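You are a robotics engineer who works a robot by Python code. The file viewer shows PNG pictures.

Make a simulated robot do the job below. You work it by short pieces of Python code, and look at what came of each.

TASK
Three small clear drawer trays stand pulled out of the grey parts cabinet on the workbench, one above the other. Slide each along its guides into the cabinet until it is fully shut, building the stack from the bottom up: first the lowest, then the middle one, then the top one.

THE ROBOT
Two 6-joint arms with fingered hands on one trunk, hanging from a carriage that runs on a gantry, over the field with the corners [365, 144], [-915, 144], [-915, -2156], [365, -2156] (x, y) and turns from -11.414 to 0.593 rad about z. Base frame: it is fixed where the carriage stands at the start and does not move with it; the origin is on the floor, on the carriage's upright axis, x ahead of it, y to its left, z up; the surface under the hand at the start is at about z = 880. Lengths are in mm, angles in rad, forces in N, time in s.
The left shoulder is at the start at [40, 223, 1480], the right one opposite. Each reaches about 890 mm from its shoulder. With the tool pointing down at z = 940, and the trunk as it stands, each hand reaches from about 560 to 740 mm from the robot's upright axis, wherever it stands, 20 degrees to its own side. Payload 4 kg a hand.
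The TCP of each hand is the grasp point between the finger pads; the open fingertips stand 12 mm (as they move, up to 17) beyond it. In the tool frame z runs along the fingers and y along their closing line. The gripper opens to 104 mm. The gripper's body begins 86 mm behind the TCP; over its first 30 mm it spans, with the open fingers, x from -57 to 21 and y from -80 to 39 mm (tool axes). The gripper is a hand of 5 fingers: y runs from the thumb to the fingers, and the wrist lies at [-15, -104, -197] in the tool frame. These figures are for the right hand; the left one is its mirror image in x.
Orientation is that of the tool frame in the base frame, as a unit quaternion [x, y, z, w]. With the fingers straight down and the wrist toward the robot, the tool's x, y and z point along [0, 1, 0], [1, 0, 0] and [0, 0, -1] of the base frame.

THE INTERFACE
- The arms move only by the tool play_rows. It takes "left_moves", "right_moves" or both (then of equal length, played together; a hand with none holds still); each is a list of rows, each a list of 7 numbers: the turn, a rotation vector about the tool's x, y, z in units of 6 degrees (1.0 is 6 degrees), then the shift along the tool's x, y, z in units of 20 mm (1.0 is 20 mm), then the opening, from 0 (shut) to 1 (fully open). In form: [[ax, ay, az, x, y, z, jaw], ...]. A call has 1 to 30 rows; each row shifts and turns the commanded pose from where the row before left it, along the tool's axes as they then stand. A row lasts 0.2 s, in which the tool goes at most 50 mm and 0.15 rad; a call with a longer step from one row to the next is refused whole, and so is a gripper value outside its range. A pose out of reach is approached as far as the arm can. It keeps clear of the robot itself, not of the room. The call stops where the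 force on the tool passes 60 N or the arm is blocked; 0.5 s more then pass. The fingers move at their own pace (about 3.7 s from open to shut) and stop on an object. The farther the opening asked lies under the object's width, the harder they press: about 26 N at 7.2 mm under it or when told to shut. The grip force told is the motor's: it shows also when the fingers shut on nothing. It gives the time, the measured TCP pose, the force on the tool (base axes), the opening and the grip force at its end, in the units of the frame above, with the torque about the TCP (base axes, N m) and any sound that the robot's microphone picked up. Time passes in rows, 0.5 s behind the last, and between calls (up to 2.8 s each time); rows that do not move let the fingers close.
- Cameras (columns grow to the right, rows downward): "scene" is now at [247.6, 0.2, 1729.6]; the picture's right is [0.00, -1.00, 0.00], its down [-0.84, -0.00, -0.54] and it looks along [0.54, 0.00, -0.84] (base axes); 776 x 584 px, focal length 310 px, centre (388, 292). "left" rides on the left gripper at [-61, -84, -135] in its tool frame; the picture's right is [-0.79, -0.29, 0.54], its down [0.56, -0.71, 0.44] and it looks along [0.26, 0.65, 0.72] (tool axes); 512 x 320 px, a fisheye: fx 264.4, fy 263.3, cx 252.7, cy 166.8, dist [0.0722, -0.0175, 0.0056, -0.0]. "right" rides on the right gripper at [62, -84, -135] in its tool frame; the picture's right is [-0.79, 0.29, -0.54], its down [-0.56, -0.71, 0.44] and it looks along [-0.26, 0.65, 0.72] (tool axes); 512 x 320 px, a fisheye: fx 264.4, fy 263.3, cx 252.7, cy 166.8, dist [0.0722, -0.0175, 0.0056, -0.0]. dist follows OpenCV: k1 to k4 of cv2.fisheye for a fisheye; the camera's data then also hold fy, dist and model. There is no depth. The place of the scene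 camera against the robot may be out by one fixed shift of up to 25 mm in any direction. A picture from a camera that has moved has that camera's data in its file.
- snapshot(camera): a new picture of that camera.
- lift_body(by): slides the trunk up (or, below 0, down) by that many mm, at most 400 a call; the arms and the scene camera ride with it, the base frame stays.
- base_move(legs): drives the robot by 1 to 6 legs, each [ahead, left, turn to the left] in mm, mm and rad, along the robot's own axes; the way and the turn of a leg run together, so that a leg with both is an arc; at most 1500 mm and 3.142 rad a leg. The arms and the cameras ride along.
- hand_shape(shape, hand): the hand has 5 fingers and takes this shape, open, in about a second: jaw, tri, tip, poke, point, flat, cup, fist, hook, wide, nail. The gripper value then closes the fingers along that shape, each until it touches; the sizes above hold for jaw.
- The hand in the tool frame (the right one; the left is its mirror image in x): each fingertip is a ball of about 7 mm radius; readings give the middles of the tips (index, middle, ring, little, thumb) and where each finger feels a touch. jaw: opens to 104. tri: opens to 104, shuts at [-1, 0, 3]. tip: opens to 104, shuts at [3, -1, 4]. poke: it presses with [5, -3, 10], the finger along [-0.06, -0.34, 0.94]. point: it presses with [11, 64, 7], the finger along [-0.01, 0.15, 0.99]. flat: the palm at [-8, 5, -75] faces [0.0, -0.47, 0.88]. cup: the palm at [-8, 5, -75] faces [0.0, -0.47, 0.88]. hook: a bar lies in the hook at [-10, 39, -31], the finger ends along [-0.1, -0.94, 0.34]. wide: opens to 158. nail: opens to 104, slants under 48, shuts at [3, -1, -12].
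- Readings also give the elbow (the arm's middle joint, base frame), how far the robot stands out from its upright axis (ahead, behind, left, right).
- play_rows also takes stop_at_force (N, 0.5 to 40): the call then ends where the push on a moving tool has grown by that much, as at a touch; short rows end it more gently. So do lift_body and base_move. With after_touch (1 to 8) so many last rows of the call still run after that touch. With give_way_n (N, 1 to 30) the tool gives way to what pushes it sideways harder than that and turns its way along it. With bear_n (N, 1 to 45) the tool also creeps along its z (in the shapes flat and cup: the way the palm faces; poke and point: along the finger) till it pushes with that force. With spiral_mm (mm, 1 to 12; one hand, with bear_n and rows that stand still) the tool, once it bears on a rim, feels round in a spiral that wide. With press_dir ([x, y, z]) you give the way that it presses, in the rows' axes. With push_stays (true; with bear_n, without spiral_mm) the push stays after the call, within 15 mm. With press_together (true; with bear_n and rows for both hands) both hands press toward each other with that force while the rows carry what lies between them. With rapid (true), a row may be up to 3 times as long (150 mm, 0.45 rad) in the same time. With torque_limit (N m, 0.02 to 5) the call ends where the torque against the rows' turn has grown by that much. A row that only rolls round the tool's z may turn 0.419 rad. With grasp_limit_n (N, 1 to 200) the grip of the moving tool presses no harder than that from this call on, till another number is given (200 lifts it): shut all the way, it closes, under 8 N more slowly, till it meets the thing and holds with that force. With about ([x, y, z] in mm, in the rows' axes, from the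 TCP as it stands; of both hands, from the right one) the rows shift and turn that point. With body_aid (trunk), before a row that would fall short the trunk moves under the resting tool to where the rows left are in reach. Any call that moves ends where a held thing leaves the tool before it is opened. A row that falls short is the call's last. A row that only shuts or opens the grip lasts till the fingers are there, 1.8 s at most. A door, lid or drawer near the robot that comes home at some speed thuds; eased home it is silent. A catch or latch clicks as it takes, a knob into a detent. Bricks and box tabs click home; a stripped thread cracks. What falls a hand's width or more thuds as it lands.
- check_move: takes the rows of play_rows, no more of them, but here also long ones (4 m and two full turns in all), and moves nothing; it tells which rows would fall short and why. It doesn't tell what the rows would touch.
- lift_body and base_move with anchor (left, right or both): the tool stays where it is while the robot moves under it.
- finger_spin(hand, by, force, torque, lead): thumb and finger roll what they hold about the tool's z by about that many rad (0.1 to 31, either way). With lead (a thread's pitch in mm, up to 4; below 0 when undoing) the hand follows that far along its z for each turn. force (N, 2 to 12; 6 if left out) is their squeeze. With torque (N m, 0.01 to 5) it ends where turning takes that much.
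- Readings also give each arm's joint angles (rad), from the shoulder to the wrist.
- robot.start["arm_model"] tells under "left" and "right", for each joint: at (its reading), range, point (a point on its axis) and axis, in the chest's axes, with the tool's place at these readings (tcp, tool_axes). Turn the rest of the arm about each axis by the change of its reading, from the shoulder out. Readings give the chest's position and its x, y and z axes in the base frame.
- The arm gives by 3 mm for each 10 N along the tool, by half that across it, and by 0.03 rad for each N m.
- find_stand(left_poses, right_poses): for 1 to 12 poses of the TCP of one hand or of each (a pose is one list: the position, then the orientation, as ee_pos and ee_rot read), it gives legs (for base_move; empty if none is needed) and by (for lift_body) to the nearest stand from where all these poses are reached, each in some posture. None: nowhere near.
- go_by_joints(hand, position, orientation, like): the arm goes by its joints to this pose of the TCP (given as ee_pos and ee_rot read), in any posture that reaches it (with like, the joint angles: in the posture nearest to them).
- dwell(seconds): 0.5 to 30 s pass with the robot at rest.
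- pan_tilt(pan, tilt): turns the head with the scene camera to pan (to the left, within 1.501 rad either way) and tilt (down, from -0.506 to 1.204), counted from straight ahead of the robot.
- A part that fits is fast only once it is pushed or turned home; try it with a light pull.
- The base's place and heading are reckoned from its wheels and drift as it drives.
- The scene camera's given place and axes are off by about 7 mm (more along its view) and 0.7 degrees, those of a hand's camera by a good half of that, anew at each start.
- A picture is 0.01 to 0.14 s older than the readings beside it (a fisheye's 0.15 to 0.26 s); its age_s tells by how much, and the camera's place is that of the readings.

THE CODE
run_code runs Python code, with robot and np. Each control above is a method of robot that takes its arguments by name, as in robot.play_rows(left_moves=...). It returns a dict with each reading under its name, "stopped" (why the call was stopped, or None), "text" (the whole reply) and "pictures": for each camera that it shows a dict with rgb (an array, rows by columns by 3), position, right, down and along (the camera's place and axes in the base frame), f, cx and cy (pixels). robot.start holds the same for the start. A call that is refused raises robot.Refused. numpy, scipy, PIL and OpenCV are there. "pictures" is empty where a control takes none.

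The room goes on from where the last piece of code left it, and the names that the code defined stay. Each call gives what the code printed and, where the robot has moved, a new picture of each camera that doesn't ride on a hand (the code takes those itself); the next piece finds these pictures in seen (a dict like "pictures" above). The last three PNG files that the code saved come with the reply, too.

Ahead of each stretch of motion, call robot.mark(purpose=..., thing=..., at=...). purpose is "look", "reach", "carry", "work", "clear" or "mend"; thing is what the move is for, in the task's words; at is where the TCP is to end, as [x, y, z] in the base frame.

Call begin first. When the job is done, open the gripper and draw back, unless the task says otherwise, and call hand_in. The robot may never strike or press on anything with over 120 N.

Request:
begin()

```text
The code runs in /workdir/runs/start0.
time_s: 0.0
left_ee_pos: [559.1, 302.5, 1295.3]
left_ee_rot: [0.708, 0.707, 0.0, 0.0]
left_contact_force: [-0.4, 0.8, -1.1]
left_moment: [-0.02, 0.0, -0.01]
left_width: 103.4
left_finger_force: 0.0
left_shape: jaw
left_fingertips: [[-11.1, 57.9, 2.6], [10.4, 59.9, 3.6], [31.0, 58.1, -0.3], [54.8, 54.2, -17.3], [0.0, -58.6, 2.4]]
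left_joint angles: [0.682, 0.131, 0.0, 1.962, 0.143, -1.995, 0.056]
left_elbow: [277.7, 268.5, 1235.1]
right_ee_pos: [589.2, -198.6, 981.1]
right_ee_rot: [0.707, 0.707, 0.0, 0.0]
right_contact_force: [-0.7, 0.2, 1.3]
right_moment: [0.03, 0.0, -0.03]
right_width: 103.7
right_finger_force: 0.0
right_shape: jaw
right_fingertips: [[11.0, 57.7, 2.3], [-9.9, 59.3, 3.3], [-31.1, 59.0, -0.3], [-55.4, 55.2, -18.1], [-0.4, -59.2, 1.7]]
right_joint angles: [0.314, -0.166, 0.0, 1.384, -0.18, -1.056, 0.035]
right_elbow: [172.9, -165.6, 1165.4]
trunk travel left (down, up): [-733.0, 67.0]
robot x, y, heading: [2.3, -3.0, -0.002]
stands out: [666.0, 94.0, 366.0, 287.0]
chest position: [0.2, -0.5, 1479.3]
chest axes: [[1.0, 0.0, 0.0], [0.0, 1.0, 0.0], [0.0, 0.0, 1.0]]
head pan, tilt: [0.002, 1.0]
at 0 s; pictures: scene
```

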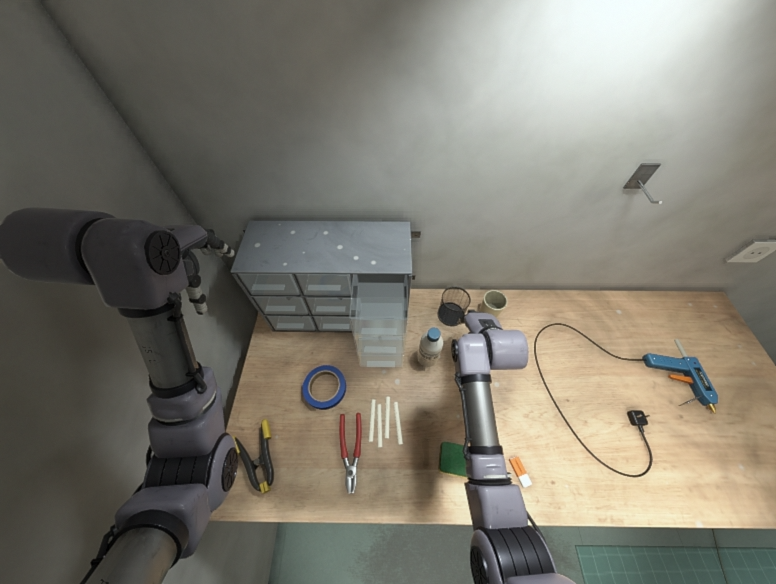

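```python
from PIL import Image
import cv2, json
print(robot.start.keys())
print(json.dumps(robot.start['arm_model'],default=str))
P={}
for c in ['scene','left','right']:
    r=robot.snapshot(camera=c); P[c]=r['pictures'][c]
    print({k:v for k,v in P[c].items() if k!='rgb'})
def crop(p,box,s,name):
    im=Image.fromarray(np.array(p['rgb']).astype(np.uint8)).crop(box)
    im=im.resize((im.width*s,im.height*s),Image.BICUBIC); im.save(name)
crop(P['scene'],(320,250,460,390),7,'a.png')
crop(P['left'],(0,0,512,320),2,'b.png')
crop(P['right'],(0,0,512,320),2,'c.png')
```

```text
dict_keys(['stopped', 'text', 'time_s', 'left_ee_pos', 'left_ee_rot', 'left_contact_force', 'left_moment', 'left_width', 'left_finger_force', 'left_shape', 'left_fingertips', 'left_joint angles', 'left_elbow', 'right_ee_pos', 'right_ee_rot', 'right_contact_force', 'right_moment', 'right_width', 'right_finger_force', 'right_shape', 'right_fingertips', 'right_joint angles', 'right_elbow', 'trunk travel left (down, up)', 'robot x, y, heading', 'stands out', 'chest position', 'chest axes', 'head pan, tilt', 'pictures', 'arm_model'])
{"left": {"at": [0.6833, 0.13055, 0.0, 1.96158, 0.14364, -1.99561, 0.05568], "range": [[-1.15192, 2.96706], [-0.40143, 2.56563], [0.0, 0.0], [0.03491, 2.51327], [-2.86234, 2.86234], [-2.00713, 2.00713], [-3.00197, 3.00197]], "point": [[40.0, 152.4, 0.0], [40.0, 223.0, 0.0], [104.6, 236.4, -79.4], [278.9, 267.8, -245.5], [352.6, 266.5, -173.1], [455.9, 318.6, 13.1], [489.0, 318.6, -30.8]], "axis": [[0.0, -1.0, 0.0], [0.7755, 0.0, 0.6313], [0.0, 0.0, 0.0], [0.0822, -0.9915, -0.101], [-0.4786, 0.0496, -0.8766], [-0.0438, -0.9985, -0.0326], [-0.6018, 0.0003, 0.7986]], "slides": [false, false, false, false, false, false, false], "tcp": [560.4, 303.5, -184.1], "tool_axes": [[-0.0007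, 1.0, -0.0009], [1.0, 0.0007, 0.0], [0.0, -0.0009, -1.0]]}, "right": {"at": [0.31468, -0.16616, 0.0, 1.38405, -0.18047, -1.05575, 0.03526], "range": [[-1.15192, 2.96706], [-0.40143, 2.56563], [0.0, 0.0], [0.03491, 2.51327], [-2.86234, 2.86234], [-2.00713, 2.00713], [-3.00197, 3.00197]], "point": [[40.0, -152.3, 0.0], [40.0, -223.0, 0.0], [71.5, -205.9, -96.8], [173.8, -166.1, -313.3], [275.5, -158.1, -330.1], [485.4, -214.2, -301.5], [518.5, -214.2, -345.4]], "axis": [[0.0, -1.0, 0.0], [-0.9509, 0.0, -0.3095], [0.0, 0.0, 0.0], [0.0512, -0.9862, -0.1573], [0.991, 0.0307, 0.1301], [0.0282, -0.9994, 0.021], [0.6019, 0.0002, -0.7986]], "slides": [false, false, false, false, false, false, false], "tcp": [589.9, -199.2, -498.7], "tool_axes": [[0.0, 1.0, 0.0002], [1.0, 0.0, 0.0], [0.0, 0.0002, -1.0]]}}
{'position': array([2.4760e+02, 2.0000e-01, 1.7296e+03]), 'right': array([ 0.0023, -1.    ,  0.    ]), 'down': array([-0.8413, -0.002 , -0.5406]), 'along': array([ 0.5406,  0.0013, -0.8413]), 'f': 310.4, 'cx': 388.0, 'cy': 292.0, 'age_s': 0.044}
{'position': array([ 475.3,  242.1, 1431.5]), 'right': array([-0.2885, -0.7889, -0.5426]), 'down': array([-0.7058,  0.5581, -0.4363]), 'along': array([ 0.6471,  0.2572, -0.7178]), 'f': 264.4, 'cx': 252.7, 'cy': 166.8, 'fy': 263.3, 'dist': array([ 0.0722, -0.0175,  0.0056, -0.    ]), 'model': 'fisheye', 'age_s': 0.221}
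{'position': array([ 506.2, -138.1, 1117.2]), 'right': array([ 0.2891, -0.7898,  0.541 ]), 'down': array([-0.706 , -0.5576, -0.4367]), 'along': array([ 0.6466, -0.2558, -0.7187]), 'f': 264.4, 'cx': 252.7, 'cy': 166.8, 'fy': 263.3, 'dist': array([ 0.0722, -0.0175,  0.0056, -0.    ]), 'model': 'fisheye', 'age_s': 0.185}
at 0 s; pictures: a.png, b.png, c.png
```

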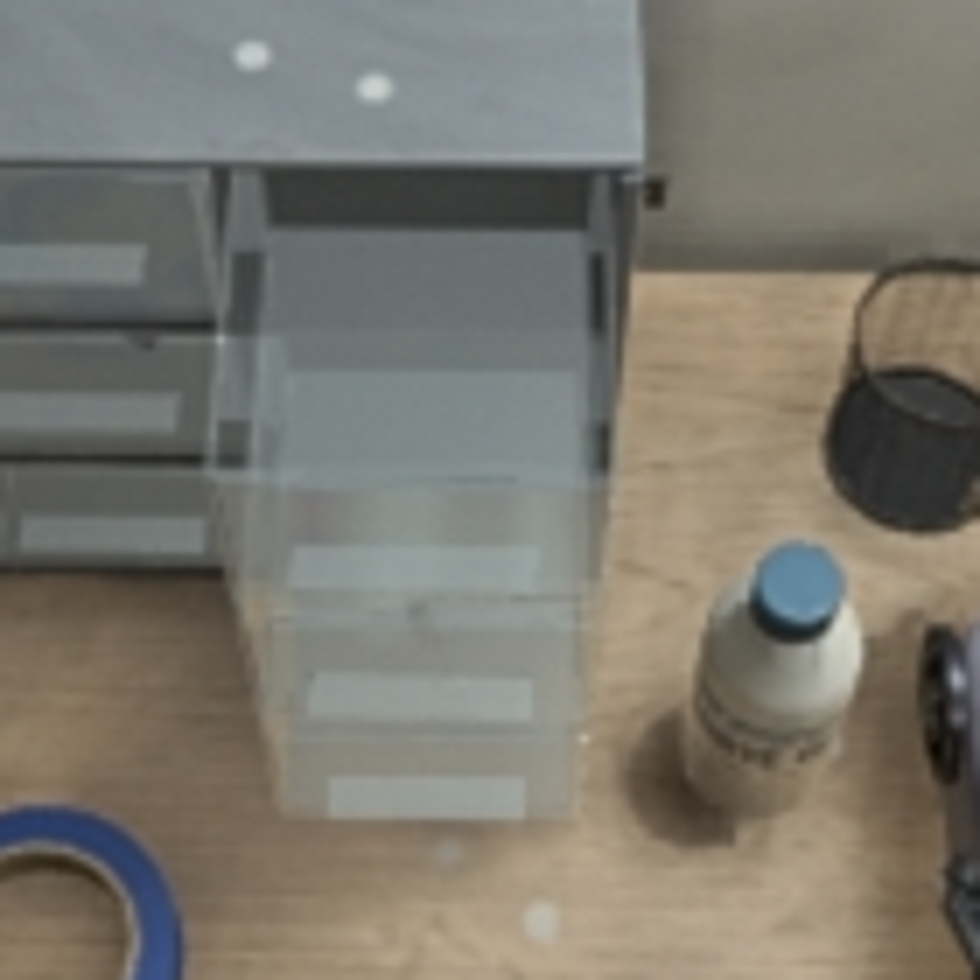

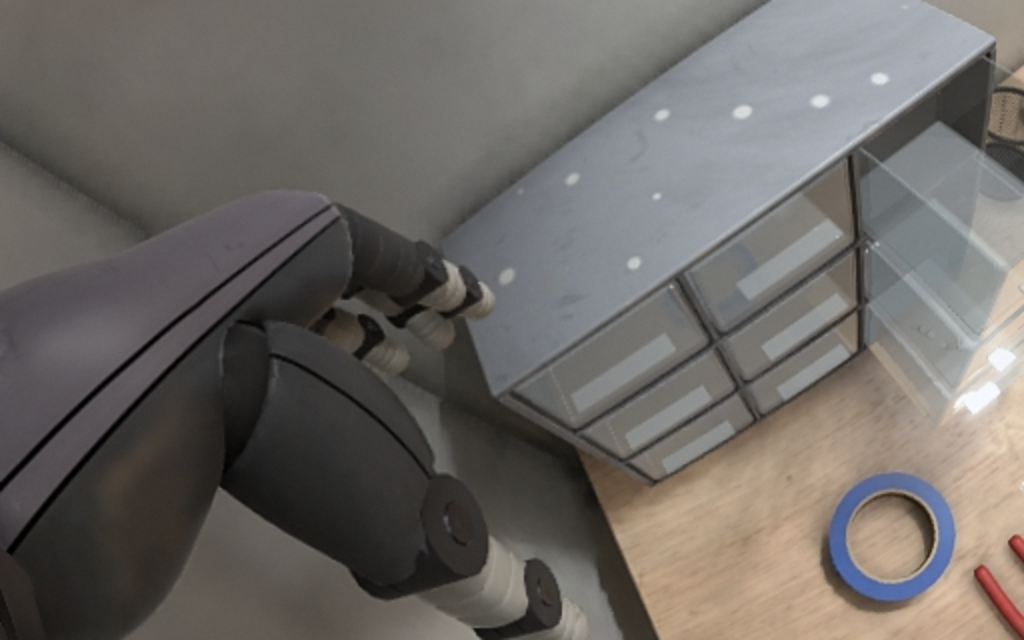

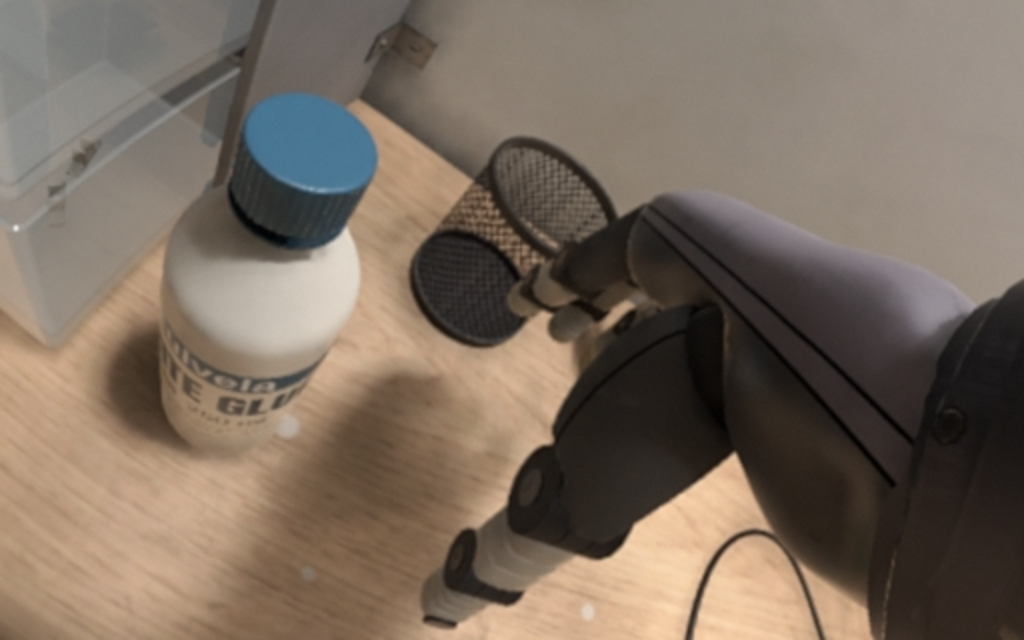

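```python
def ray(p,u,v):
    if p.get('model')=='fisheye':
        K=np.array([[p['f'],0,p['cx']],[0,p['fy'],p['cy']],[0,0,1]])
        x,y=cv2.fisheye.undistortPoints(np.array([[[u,v]]],float),K,np.array(p['dist'],float)).ravel()
    else:
        x=(u-p['cx'])/p['f']; y=(v-p['cy'])/p['f']
    d=np.array(p['along'])+x*np.array(p['right'])+y*np.array(p['down'])
    return np.array(p['position'],float), d/np.linalg.norm(d)
def hit(p,u,v,val=880,ax=2):
    o,d=ray(p,u,v); return o+d*(val-o[ax])/d[ax]
def proj(p,X):
    X=np.array(X,float)-p['position']
    c=np.array([X@p['right'],X@p['down'],X@p['along']])
    if p.get('model')=='fisheye':
        r=np.hypot(c[0],c[1]); th=np.arctan2(r,c[2]); k=p['dist']
        td=th*(1+k[0]*th**2+k[1]*th**4+k[2]*th**6+k[3]*th**8)
        return np.array([p['cx']+p['f']*td*c[0]/r,p['cy']+p['fy']*td*c[1]/r])
    return np.array([p['cx']+p['f']*c[0]/c[2],p['cy']+p['f']*c[1]/c[2]])
def tri(*obs):
    A=np.zeros((3,3));b=np.zeros(3);rs=[]
    for p,u,v in obs:
        o,d=ray(p,u,v);M=np.eye(3)-np.outer(d,d);A+=M;b+=M@o;rs.append((o,M))
    X=np.linalg.solve(A,b)
    return X.round(1),[round(float(np.linalg.norm(M@(X-o))),1) for o,M in rs]
np.set_printoptions(precision=2,suppress=True)
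S,L,Rr=P['scene'],P['left'],P['right']
print('top FL',tri((S,232,272),(L,495/2,396/2)))
print('top FR',tri((S,412,273.5),(L,996/2,43/2)))
print('top BL',tri((S,250,221),(L,441/2,240/2)))
print('bot FL',tri((S,274,331),(L,654/2,483/2)),hit(S,274,331),hit(L,654/2,483/2))
print('low tray FR bottom',tri((S,320+577/7,250+818/7),(Rr,55/2,346/2)),hit(S,320+577/7,250+818/7),hit(Rr,55/2,346/2))
print('low tray FL bottom',hit(S,320+282/7,250+815/7))
print('bottle cap',tri((S,320+799/7,250+583/7),(Rr,310/2,142/2)))
for n,uv in dict(tape=(324,386),pliers1=(343,415),pliers2=(352,493),sticks=(385,420),sponge=(455,458),edge=(350,523),wall=(430,289),bottle=(428,358)).items(): print(n,hit(S,*uv))
crop(S,(220,200,460,400),5,'a.png')
crop(L,(392,0,512,240),5,'b.png')
crop(Rr,(0,0,160,190),6,'c.png')
```

```text
top FL (array([ 687.2,  370.4, 1140.7]), [4.9, 4.9])
top FR (array([ 658.4,  -51.9, 1176.7]), [5.7, 5.7])
top BL (array([ 798.7,  339.6, 1196.4]), [7.1, 7.1])
bot FL (array([676. , 356.4, 844.1]), [6.1, 6.1]) [653.19 344.36 880.  ] [668.97 346.81 880.  ]
low tray FR bottom (array([553.8, -37.9, 879.2]), [10.1, 10.1]) [542.98 -39.73 880.  ] [563.77 -34.79 880.  ]
low tray FL bottom [543.95  79.05 880.  ]
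bottle cap (array([ 568.8, -112.5, 1053.6]), [4.6, 4.6])
tape [488.82 175.09 880.  ]
pliers1 [414.13 117.3  880.  ]
pliers2 [244.43  82.91 880.  ]
sticks [402.2   8.3 880. ]
sponge [ 316.13 -161.86  880.  ]
edge [189.    83.71 880.  ]
wall [ 805.52 -135.96  880.  ]
bottle [ 569.24 -113.52  880.  ]
at 0 s; pictures: a.png, b.png, c.png
```

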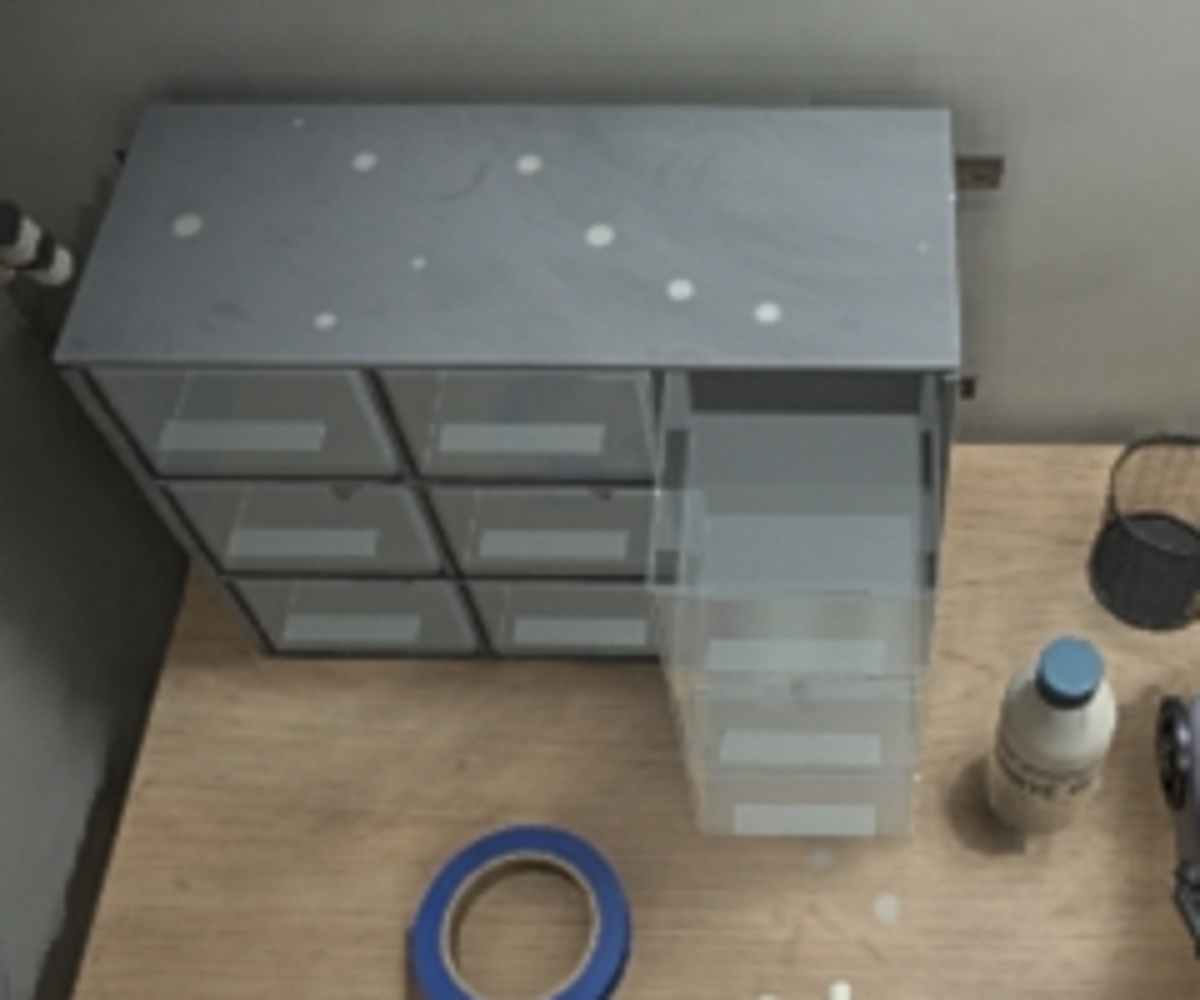

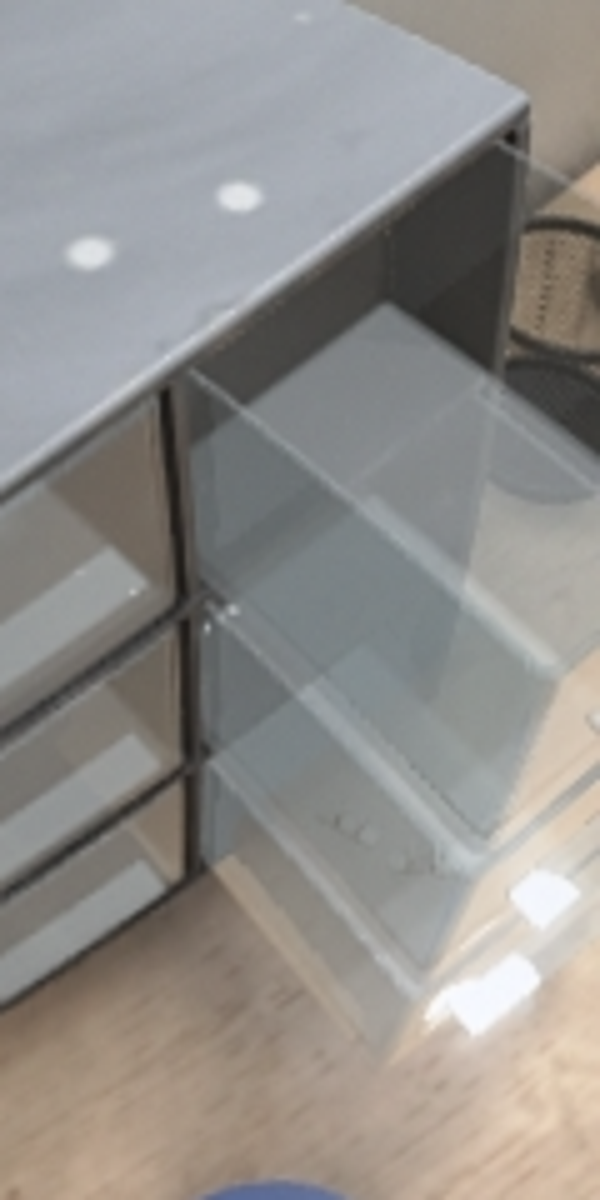

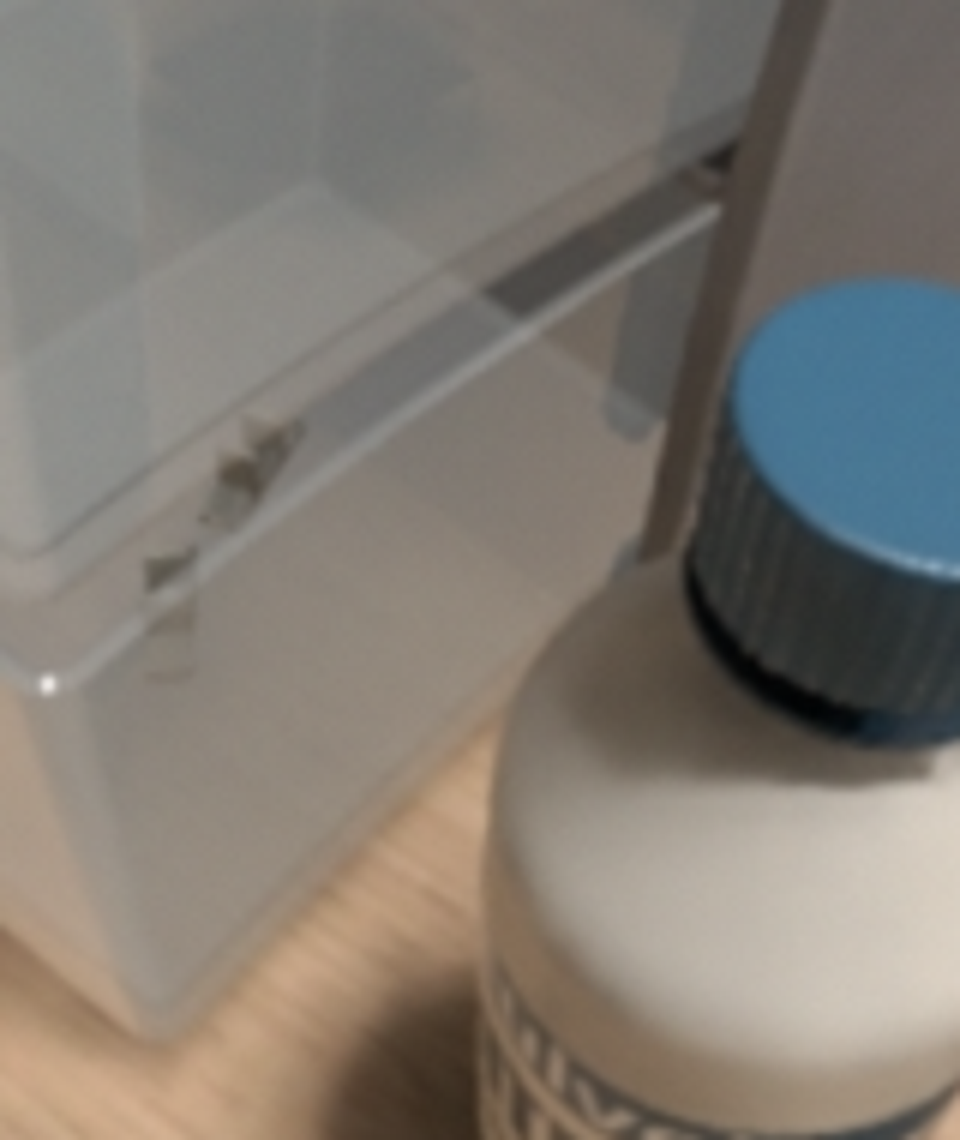

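```python
from scipy.optimize import least_squares
from scipy.spatial.transform import Rotation as Rot
def adj(p,d):
    q=dict(p); Rm=Rot.from_rotvec(d[3:]).as_matrix()
    q['position']=np.array(p['position'])+d[:3]
    for k in('right','down','along'): q[k]=Rm@np.array(p[k])
    return q
s5=lambda u,v:(220+u/5-.5,200+v/5-.5); l2=lambda u,v:(u/2-.5,v/2-.5); l5=lambda u,v:(392+u/5-.5,v/5-.5); r6=lambda u,v:(u/6-.5,v/6-.5); s7=lambda u,v:(320+u/7-.5,250+v/7-.5)
ds=[(187,225),(364,161),(528,164),(599,235),(680,290),(767,313),(419,263),(324,321),(298,123),(923,247)]
dl=[(506,276),(573,179),(661,115),(742,112),(820,101),(880,78),(657,196),(634,263),(521,191),(904,7)]
def unpack(x):
    return [adj(c,x[6*i:6*i+6]) for i,c in enumerate((S,L,Rr))],x[18:23],x[23:43].reshape(10,2),x[43:]
def res(x):
    (s,l,r),(xf,xb,yl,yr,zt),D,e=unpack(x); o=[]
    def ob(c,X,uv,w=1): o.extend(w*(proj(c,X)-np.array(uv))/0.7)
    for d,a,b in zip(D,ds,dl):
        ob(s,[*d,zt],s5(*a),1.5); ob(l,[*d,zt],l2(*b),1.5)
    ob(s,[xf,yl,zt],s5(55,360));ob(s,[xf,yr,zt],s5(959,365));ob(s,[xb,yl,zt],s5(150,103));ob(s,[xb,yr,zt],s5(950,109));ob(s,[xf,yl,880],s5(266,657))
    ob(l,[xf,yl,zt],l2(494,395));ob(l,[xf,yr,zt],l5(528,97));ob(l,[xb,yl,zt],l2(441,240),.5);ob(l,[xf,yl,880],l2(653,485))
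    xt,ytl,ytr,zb,zt1=e[:5]
    ob(s,[xt,ytr,zb],s7(577,818),.6);ob(s,[xt,ytl,zb],s7(280,816),.6);ob(r,[xt,ytr,zb],r6(155,1045),.4);ob(l,[xt,ytl,zb],l5(383,1068),.6)
    ob(r,[xt,ytr,zt1],r6(45,700),.4);ob(l,[xt,ytl,zt1],l5(420,1000),.6);ob(r,[xf,ytr,zt1],r6(722,210),.4);ob(l,[xf,ytl,zt1],l5(208,762),.5)
    ob(s,e[5:8],s7(799,583));ob(r,e[5:8],l2(310,142),.3)
    ob(r,[xb,yr,880],l2(359,98),.3)
    o.extend(x[0:3]/14);o.extend(x[3:6]/0.009)
    for i in(6,12): o.extend(x[i:i+3]/3);o.extend(x[i+3:i+6]/0.006)
    o.append((zb-886)/3)
    return np.array(o)
x0=np.r_[np.zeros(18),668,810,345,-50,1170,np.array([hit(S,*s5(*a),1170)[:2] for a in ds]).ravel(),560,80,-38,885,970,570,-112,1053]
f=least_squares(res,x0,x_scale='jac'); (Sc,Lc,Rc),cab,D,e=unpack(f.x)
print(f.cost,f.x[:18].reshape(3,6)*[1,1,1,57.3,57.3,57.3],cab,e); print(f.fun)
dS,dL,dR=f.x[:18].reshape(3,6)
xf=cab[0]
for v in (365,372,482,577,655): print('shelf',hit(Sc,*s5(500,v),xf,0))
for uv in [(190,370),(560,668),(490,845),(203,585),(210,600),(475,868),(420,975),(208,762),(420,1000),(383,1068)]: print(uv,hit(Lc,*l5(*uv),e[1],1))
for uv in [(30,595),(745,130),(45,700),(722,210),(155,1045)]: print(uv,hit(Rc,*r6(*uv),e[2],1))
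print('handle top mid',[tri((Sc,*s5(*a)),(Lc,*l2(*b))) for a,b in [((441,425),(738,285)),((438,450),(748,300)),((604,426),(828,218)),((603,452),(843,235))]])
print('handle mid mid',[tri((Sc,*s5(*a)),(Lc,*l2(*b))) for a,b in [((482,531),(762,347)),((480,557),(771,361)),((627,532),(836,294)),((626,558),(847,307))]])
print('handle low mid',[tri((Sc,*s5(*a)),(Lc,*l2(*b))) for a,b in [((516,620),(777,388)),((513,645),(785,400)),((646,621),(841,344)),((645,646),(851,355))]])
crop(L,(240,60,450,260),5,'b.png')
```

```text
11.614915563774957 [[ 1.5  -1.08  8.05  0.06 -0.51  0.4 ]
 [ 3.5   0.34 -0.89  0.48  0.39  0.16]
 [-3.57 -0.29  0.54 -0.09  0.05  0.14]] [ 666.57  828.15  356.54  -47.95 1180.7 ] [ 555.52   82.81  -39.09  888.52  972.12  586.56 -109.43 1038.61]
[-0.48 -0.09  0.25 -0.16  0.12  0.3  -0.17 -0.11 -0.14 -0.31  0.18  0.09
  0.11  0.21 -0.11 -0.04  0.19 -0.08 -0.04  0.15  0.67  0.16 -0.3   0.37
 -0.1   0.17 -0.02 -0.13 -0.    0.21 -0.07 -0.1   0.15 -0.17  0.02  0.17
  0.11 -0.13  0.    0.16  0.44 -0.31 -0.35  0.05 -0.53  0.15 -0.64 -0.21
 -0.14 -0.25  0.58 -1.    0.2  -0.87  0.11  0.59 -0.72  1.55  0.79 -0.27
  0.24 -0.35  0.37  0.8  -0.27  0.52 -0.37 -0.26 -0.5  -0.25 -0.87  0.23
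  0.78 -0.2  -0.36  0.38  0.29 -0.05  0.82 -0.75  0.11 -0.08  0.58  0.13
 -0.99  0.79  1.17  0.11 -0.3   1.4   1.12  0.47 -1.19 -0.1   0.18 -0.26
  0.15  0.41  0.84]
shelf [ 666.57  157.6  1178.47]
shelf [ 666.57  158.58 1173.19]
shelf [ 666.57  175.83 1080.42]
shelf [666.57 194.13 982.02]
shelf [666.57 212.31 884.2 ]
(190, 370) [ 669.93   82.81 1168.26]
(560, 668) [ 554.18   82.81 1173.07]
(490, 845) [ 554.43   82.81 1090.48]
(203, 585) [ 670.72   82.81 1075.9 ]
(210, 600) [ 667.68   82.81 1071.37]
(475, 868) [ 555.83   82.81 1074.15]
(420, 975) [558.2   82.81 988.37]
(208, 762) [669.74  82.81 966.44]
(420, 1000) [554.35  82.81 973.38]
(383, 1068) [555.51  82.81 892.49]
(30, 595) [557.16 -39.09 986.28]
(745, 130) [668.73 -39.09 985.43]
(45, 700) [555.87 -39.09 971.31]
(722, 210) [668.79 -39.09 971.49]
(155, 1045) [555.43 -39.09 891.5 ]
handle top mid [(array([ 663.4,  193.3, 1134.4]), [0.5, 0.5]), (array([ 652.1,  193.9, 1130.4]), [0.3, 0.3]), (array([ 666.8,  117. , 1130.6]), [0.1, 0.1]), (array([ 653. ,  116.8, 1127.2]), [0.9, 0.9])]
handle mid mid [(array([ 664. ,  193.3, 1035.8]), [0.3, 0.3]), (array([ 651.7,  193.7, 1030.4]), [0.0, 0.0]), (array([ 667.1,  118. , 1030.5]), [0.3, 0.3]), (array([ 653.4,  117.6, 1027.5]), [0.0, 0.0])]
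handle low mid [(array([665.3, 193.1, 934.8]), [0.9, 0.9]), (array([651.3, 193.4, 931.6]), [1.4, 1.4]), (array([665.5, 117.8, 934. ]), [0.7, 0.7]), (array([650.4, 117.1, 933.1]), [1.2, 1.2])]
at 0 s; pictures: b.png
```

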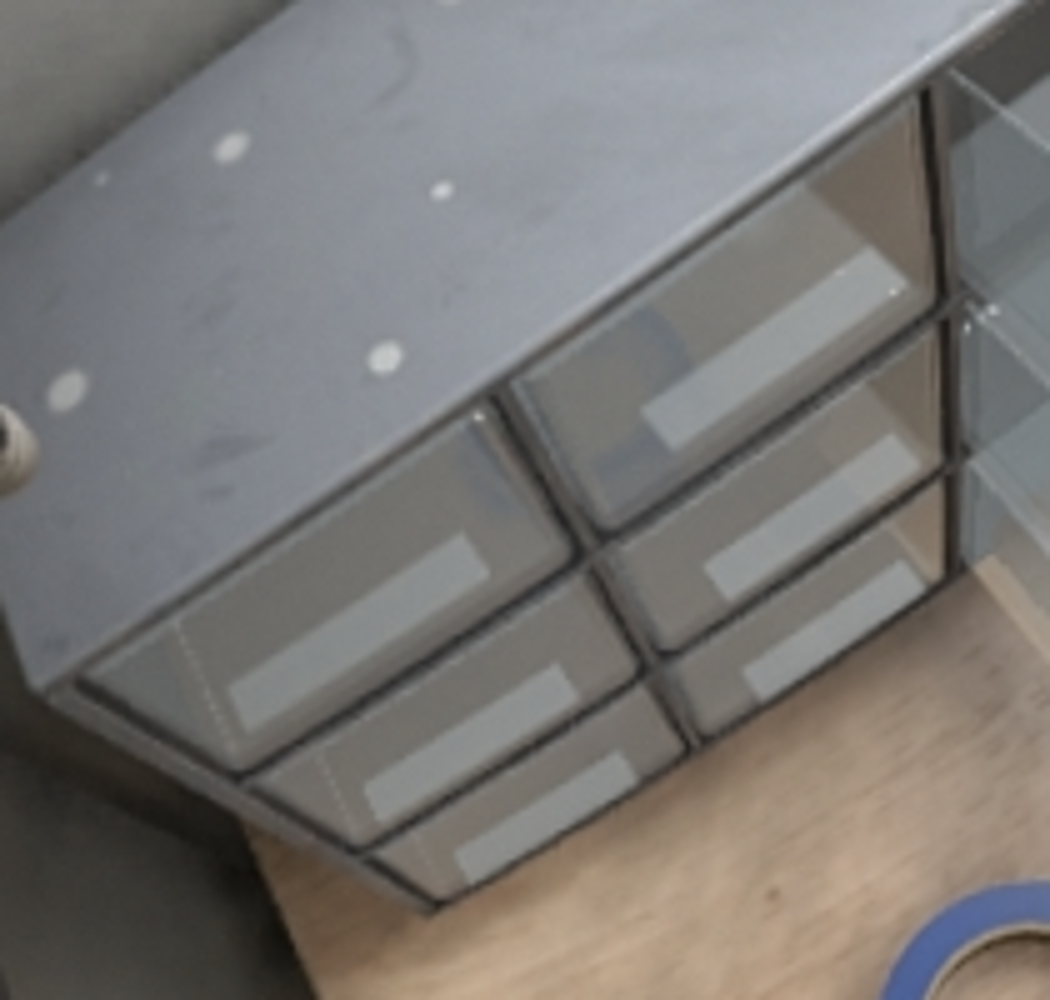

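```python
AM=robot.start['arm_model']
def fk(h,q):
    m=AM[h]; Rm=np.eye(3); t=np.zeros(3); pts=[]
    for i in range(7):
        p=np.array(m['point'][i]); a=np.array(m['axis'][i]); pts.append(Rm@p+t)
        if np.linalg.norm(a)<.5: continue
        Ri=Rot.from_rotvec(a/np.linalg.norm(a)*(q[i]-m['at'][i])).as_matrix()
        t=t+Rm@(p-Ri@p); Rm=Rm@Ri
    return Rm@np.array(m['tcp'])+t, Rm@np.array(m['tool_axes']).T, np.array(pts)
def ik(h,pos,Rm,chest=(0,0,1479.3),q0=None):
    m=AM[h]; idx=[0,1,3,4,5,6]; rg=np.array(m['range'])[idx]
    q0=np.array(m['at'] if q0 is None else q0)
    def full(x): q=np.zeros(7); q[idx]=x; return q
    def r(x):
        p,Rr_,_=fk(h,full(x)); return np.r_[p+chest-pos,200*Rot.from_matrix(Rm@Rr_.T).as_rotvec()]
    s=least_squares(r,np.clip(q0[idx],rg[:,0]+1e-3,rg[:,1]-1e-3),bounds=(rg[:,0],rg[:,1]))
    q=full(s.x); return q,np.linalg.norm(s.fun),fk(h,q)[2]+chest
R0=np.array([[0,1,0],[1,0,0],[0,0,-1.]]).T
def orient(pitch,yaw):  # pitch of the flat hand's length below horizontal
    return Rot.from_euler('z',yaw,degrees=True).as_matrix()@Rot.from_euler('y',pitch-28.1,degrees=True).as_matrix()@R0
print(orient(15,0)@[0,.88,.47])
print('side wall',hit(Sc,130,113,828,0),'tape',hit(Sc,324,386,905),hit(Sc,346,386,905))
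for h,sg in(('left',-1),('right',1)):
  for yaw in (0,15,25):
    print(h,yaw)
    for z,pt in((908,12),(1008,5),(1108,0)):
      for x in(520,660):
        Rm=orient(pt,sg*yaw); tip=np.array([-10*sg,106,-19])
        q,err,pts=ik(h,np.array([x,22,z])-Rm@tip,Rm); print('  ',z,x,q,round(err,1),'elbow',pts[3].round(),'wrist',pts[5].round())
```

```text
[ 0.96  0.   -0.26]
side wall [ 828.    475.47 1443.6 ] tape [492.42 173.64 905.  ] [492.95 114.75 905.  ]
left 0
   908 520 [-0.2  -0.4   0.    1.36  0.26 -0.21 -0.58] 57.0 elbow [   7.   89. 1163.] wrist [270. 102. 983.]
   908 660 [ 0.25 -0.33  0.    0.65 -1.76 -0.26  1.55] 0.0 elbow [ 150.  111. 1171.] wrist [ 408.   27. 1021.]
   1008 520 [-0.35 -0.4   0.    1.67  2.65  0.21 -3.  ] 29.7 elbow [ -39.   89. 1171.] wrist [ 254.   26. 1060.]
   1008 660 [ 0.1  -0.4   0.    1.02 -1.66 -0.21  1.32] 12.8 elbow [ 102.   89. 1167.] wrist [ 392.   31. 1073.]
   1108 520 [-0.39 -0.4   0.    1.81  2.72  0.1  -3.  ] 72.3 elbow [ -54.   89. 1175.] wrist [ 251.   44. 1093.]
   1108 660 [ 0.11 -0.4   0.    1.55  0.13 -0.54 -0.41] 74.1 elbow [ 103.   89. 1167.] wrist [ 417.  128. 1135.]
left 15
   908 520 [-0.21 -0.4   0.    1.47  0.23 -0.41 -0.72] 17.6 elbow [   4.   89. 1163.] wrist [ 281.  115. 1010.]
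   908 660 [ 0.23 -0.35  0.    0.91 -0.27 -0.25 -0.11] 0.0 elbow [ 142.  104. 1171.] wrist [ 418.   92. 1021.]
   1008 520 [-0.3  -0.4   0.    1.79  0.48 -0.59 -0.92] 37.1 elbow [ -24.   89. 1168.] wrist [ 273.  144. 1064.]
   1008 660 [ 0.11 -0.4   0.    1.34  0.02 -0.46 -0.46] 9.1 elbow [ 105.   89. 1168.] wrist [ 411.  107. 1085.]
   1108 520 [-0.32 -0.4   0.    2.05  0.57 -0.79 -0.91] 56.3 elbow [ -32.   89. 1169.] wrist [ 275.  171. 1129.]
   1108 660 [ 0.09 -0.4   0.    1.64  0.2  -0.69 -0.6 ] 29.6 elbow [ 100.   89. 1167.] wrist [ 414.  137. 1153.]
left 25
   908 520 [-0.19 -0.37  0.    1.52  0.3  -0.55 -0.85] 0.0 elbow [   9.  100. 1158.] wrist [ 294.  133. 1021.]
   908 660 [ 0.25 -0.27  0.    1.02  0.28 -0.45 -0.69] 0.0 elbow [ 151.  130. 1166.] wrist [ 434.  133. 1021.]
   1008 520 [-0.27 -0.4   0.    1.83  0.42 -0.72 -0.94] 9.9 elbow [ -16.   89. 1166.] wrist [ 286.  151. 1083.]
   1008 660 [ 0.14 -0.33  0.    1.4   0.27 -0.62 -0.7 ] 0.0 elbow [ 114.  112. 1161.] wrist [ 423.  138. 1089.]
   1108 520 [-0.28 -0.4   0.    2.08  0.51 -0.92 -0.92] 27.7 elbow [ -19.   89. 1167.] wrist [ 287.  177. 1149.]
   1108 660 [ 0.11 -0.4   0.    1.67  0.22 -0.79 -0.69] 0.0 elbow [ 104.   89. 1167.] wrist [ 418.  140. 1166.]
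right 0
   908 520 [-0.22 -0.4   0.    1.4   2.62  0.27 -3.  ] 7.8 elbow [   1.  -89. 1164.] wrist [ 270.    6. 1019.]
   908 660 [ 0.32 -0.37  0.    0.5  -1.97 -0.33  1.77] 0.0 elbow [ 171.  -99. 1185.] wrist [ 408.   17. 1021.]
   1008 520 [-0.3  -0.4   0.    1.54  2.68  0.09 -3.  ] 48.7 elbow [ -25.  -89. 1168.] wrist [ 256.  -11. 1039.]
   1008 660 [ 0.13 -0.4   0.    0.92 -2.05 -0.2   1.73] 21.6 elbow [ 113.  -89. 1170.] wrist [ 391.    3. 1064.]
   1108 520 [-0.36 -0.4   0.    1.67  2.71 -0.08 -3.  ] 93.9 elbow [ -42.  -89. 1172.] wrist [ 251.  -26. 1061.]
   1108 660 [ 0.12 -0.4   0.    1.49  0.35 -0.5  -0.6 ] 97.5 elbow [ 109.  -89. 1169.] wrist [ 422. -112. 1113.]
right 15
   908 520 [-0.18 -0.4   0.    1.41  0.46 -0.39 -0.92] 39.8 elbow [  13.  -89. 1162.] wrist [282. -98. 991.]
   908 660 [ 0.27 -0.37  0.    0.68 -1.03 -0.11  0.64] 0.0 elbow [ 154.  -99. 1178.] wrist [ 418.  -48. 1021.]
   1008 520 [-0.28 -0.4   0.    1.72  0.69 -0.56 -1.1 ] 59.2 elbow [ -19.  -89. 1167.] wrist [ 274. -124. 1041.]
   1008 660 [ 0.15 -0.4   0.    1.27  0.2  -0.45 -0.6 ] 32.6 elbow [ 118.  -89. 1171.] wrist [ 420.  -94. 1071.]
   1108 520 [-0.31 -0.4   0.    1.98  0.73 -0.76 -1.04] 79.9 elbow [ -28.  -89. 1169.] wrist [ 279. -154. 1106.]
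   1108 660 [ 0.13 -0.4   0.    1.57  0.34 -0.67 -0.69] 53.3 elbow [ 110.  -89. 1169.] wrist [ 425. -123. 1138.]
right 25
   908 520 [-0.17 -0.4   0.    1.46  0.37 -0.53 -0.94] 14.9 elbow [  18.  -89. 1162.] wrist [ 297. -108. 1010.]
   908 660 [ 0.28 -0.35  0.    0.92  0.15 -0.37 -0.6 ] 0.0 elbow [ 158. -105. 1177.] wrist [ 434.  -89. 1021.]
   1008 520 [-0.25 -0.4   0.    1.76  0.56 -0.71 -1.04] 33.2 elbow [  -8.  -89. 1165.] wrist [ 292. -136. 1065.]
   1008 660 [ 0.16 -0.4   0.    1.33  0.21 -0.56 -0.71] 4.3 elbow [ 119.  -89. 1171.] wrist [ 425.  -99. 1087.]
   1108 520 [-0.26 -0.4   0.    2.01  0.63 -0.91 -1.  ] 52.1 elbow [ -14.  -89. 1166.] wrist [ 296. -163. 1130.]
   1108 660 [ 0.14 -0.4   0.    1.6   0.34 -0.78 -0.75] 23.6 elbow [ 114.  -89. 1170.] wrist [ 430. -127. 1154.]
at 0 s; pictures: none, as the robot has not moved
```

```python
print('cup',hit(Sc,494,299,970),hit(Sc,491,316,880),'pen cup',hit(Sc,451,314,880),'gun',hit(Sc,645,358,890))
for ch in ((0,-200,1479),(0,-200,1420),(30,-200,1479),(0,-150,1479)):
    print(ch)
    for z,pt in((908,8),(1008,8),(1108,8)):
      for x in(520,660):
        Rm=orient(pt,0); tip=np.array([10,106,-19])
        q,err,pts=ik('left',np.array([x,22,z])-Rm@tip,Rm,ch); print('  ',z,x,q,round(err,1),'elbow',pts[3].round(),'wrist',pts[5].round())
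```

```text
cup [ 730.42 -304.23  970.  ] [ 723.72 -319.18  880.  ] pen cup [ 729.81 -194.24  880.  ] gun [ 585.01 -732.59  890.  ]
(0, -200, 1479)
   908 520 [-0.26 -0.14  0.    1.44 -0.24 -0.19  0.1 ] 0.0 elbow [ -17.  -25. 1142.] wrist [ 261.   27. 1003.]
   908 660 [ 0.16 -0.09  0.    0.93 -0.58 -0.11  0.51] 0.0 elbow [ 124.   -9. 1145.] wrist [ 401.   27. 1003.]
   1008 520 [-0.33 -0.21  0.    1.87 -0.1  -0.54 -0.12] 0.0 elbow [ -42.  -48. 1151.] wrist [ 261.   27. 1103.]
   1008 660 [ 0.07 -0.15  0.    1.47 -0.17 -0.54  0.03] 0.0 elbow [  92.  -27. 1141.] wrist [ 401.   27. 1103.]
   1108 520 [-0.31 -0.31  0.    2.19 -0.1  -0.87 -0.23] 0.0 elbow [ -33.  -81. 1157.] wrist [ 261.   27. 1203.]
   1108 660 [ 0.08 -0.19  0.    1.78 -0.15 -0.87 -0.05] 0.0 elbow [  99.  -42. 1145.] wrist [ 401.   27. 1203.]
(0, -200, 1420)
   908 520 [-0.31 -0.18  0.    1.72 -0.12 -0.4  -0.07] 0.0 elbow [ -36.  -38. 1089.] wrist [ 261.   27. 1003.]
   908 660 [ 0.09 -0.13  0.    1.3  -0.2  -0.4   0.09] 0.0 elbow [ 100.  -21. 1083.] wrist [ 401.   27. 1003.]
   1008 520 [-0.34 -0.26  0.    2.07 -0.09 -0.73 -0.19] 0.0 elbow [ -41.  -66. 1096.] wrist [ 261.   27. 1103.]
   1008 660 [ 0.07 -0.17  0.    1.67 -0.15 -0.74 -0.03] 0.0 elbow [  92.  -36. 1084.] wrist [ 401.   27. 1103.]
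   1108 520 [-0.24 -0.38  0.    2.34 -0.14 -1.08 -0.3 ] 0.0 elbow [  -8. -105. 1103.] wrist [ 261.   27. 1203.]
   1108 660 [ 0.14 -0.22  0.    1.92 -0.16 -1.05 -0.09] 0.0 elbow [ 117.  -52. 1092.] wrist [ 401.   27. 1203.]
(30, -200, 1479)
   908 520 [-0.34 -0.15  0.    1.51 -0.2  -0.18  0.05] 0.0 elbow [ -14.  -28. 1148.] wrist [ 261.   27. 1003.]
   908 660 [ 0.06 -0.11  0.    1.09 -0.4  -0.17  0.31] 0.0 elbow [ 121.  -14. 1139.] wrist [ 401.   27. 1003.]
   1008 520 [-0.42 -0.22  0.    1.94 -0.07 -0.52 -0.16] 0.0 elbow [ -39.  -53. 1160.] wrist [ 261.   27. 1103.]
   1008 660 [-0.02 -0.16  0.    1.57 -0.16 -0.56 -0.  ] 0.0 elbow [  93.  -31. 1139.] wrist [ 401.   27. 1103.]
   1108 520 [-0.41 -0.34  0.    2.26 -0.07 -0.85 -0.28] 0.0 elbow [ -30.  -90. 1168.] wrist [ 261.   27. 1203.]
   1108 660 [ 0.   -0.21  0.    1.88 -0.15 -0.88 -0.08] 0.0 elbow [ 101.  -49. 1143.] wrist [ 401.   27. 1203.]
(0, -150, 1479)
   908 520 [-0.25 -0.21  0.    1.31 -0.89 -0.08  0.69] 0.0 elbow [ -15.    2. 1146.] wrist [ 261.   27. 1003.]
   908 660 [ 0.16 -0.07  0.    0.83 -1.74 -0.05  1.7 ] 0.0 elbow [ 126.   50. 1145.] wrist [ 401.   27. 1003.]
   1008 520 [-0.34 -0.38  0.    1.84 -0.18 -0.5  -0.21] 0.0 elbow [ -37.  -54. 1167.] wrist [ 261.   27. 1103.]
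   1008 660 [ 0.07 -0.26  0.    1.43 -0.33 -0.51  0.08] 0.0 elbow [  93.  -16. 1149.] wrist [ 401.   27. 1103.]
   1108 520 [-0.31 -0.4   0.    2.18 -0.05 -0.88 -0.35] 20.0 elbow [ -27.  -61. 1168.] wrist [ 265.   56. 1197.]
   1108 660 [ 0.08 -0.35  0.    1.75 -0.29 -0.82 -0.08] 0.0 elbow [  97.  -43. 1159.] wrist [ 401.   27. 1203.]
at 0 s; pictures: none, as the robot has not moved
```

```python
robot.mark(purpose='reach',thing='lowest drawer tray',at=[559,67,1295])
r=robot.base_move(legs=[[0,-235,0]]); print(r['stopped'])
r=robot.hand_shape(shape='flat',hand='left'); print(r['text'])
def snap(c): return robot.snapshot(camera=c)['pictures'][c]
S2,L2,R2=snap('scene'),snap('left'),snap('right')
crop(L2,(0,0,512,320),2,'b.png');crop(R2,(0,0,512,320),2,'c.png');crop(S2,(120,180,400,420),4,'a.png')
```

```text
None
time_s: 2.9
left_ee_pos: [560.6, 67.7, 1295.6]
left_ee_rot: [0.708, 0.707, -0.001, 0.001]
left_contact_force: [0.0, -0.3, 0.0]
left_moment: [0.02, 0.01, -0.01]
left_width: 0.3
left_finger_force: 0.0
left_shape: flat
left_fingertips: [[-15.1, 95.0, -22.2], [10.4, 105.5, -17.7], [34.7, 95.1, -20.6], [59.0, 71.8, -33.2], [-49.1, 50.8, -44.5]]
left_joint angles: [0.684, 0.131, 0.0, 1.962, 0.143, -1.995, 0.056]
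left_elbow: [277.7, 34.0, 1234.2]
right_ee_pos: [591.4, -434.7, 980.5]
right_ee_rot: [0.707, 0.707, 0.0, 0.0]
right_contact_force: [0.2, 0.9, -0.8]
right_moment: [0.01, 0.02, 0.01]
right_width: 103.7
right_finger_force: 0.0
right_shape: jaw
right_fingertips: [[11.0, 57.7, 2.3], [-9.9, 59.3, 3.3], [-31.1, 59.0, -0.3], [-55.4, 55.2, -18.1], [-0.4, -59.2, 1.7]]
right_joint angles: [0.314, -0.166, 0.0, 1.384, -0.18, -1.056, 0.035]
right_elbow: [173.6, -401.0, 1166.4]
trunk travel left (down, up): [-733.0, 67.0]
robot x, y, heading: [0.1, -236.5, -0.001]
stands out: [675.0, 94.0, 370.0, 287.0]
chest position: [0.6, -234.2, 1479.0]
chest axes: [[1.0, -0.0001, 0.0], [0.0001, 1.0, 0.0], [0.0, 0.0, 1.0]]
head pan, tilt: [0.002, 1.0]
at 3 s; pictures: scene, b.png, c.png, a.png
```

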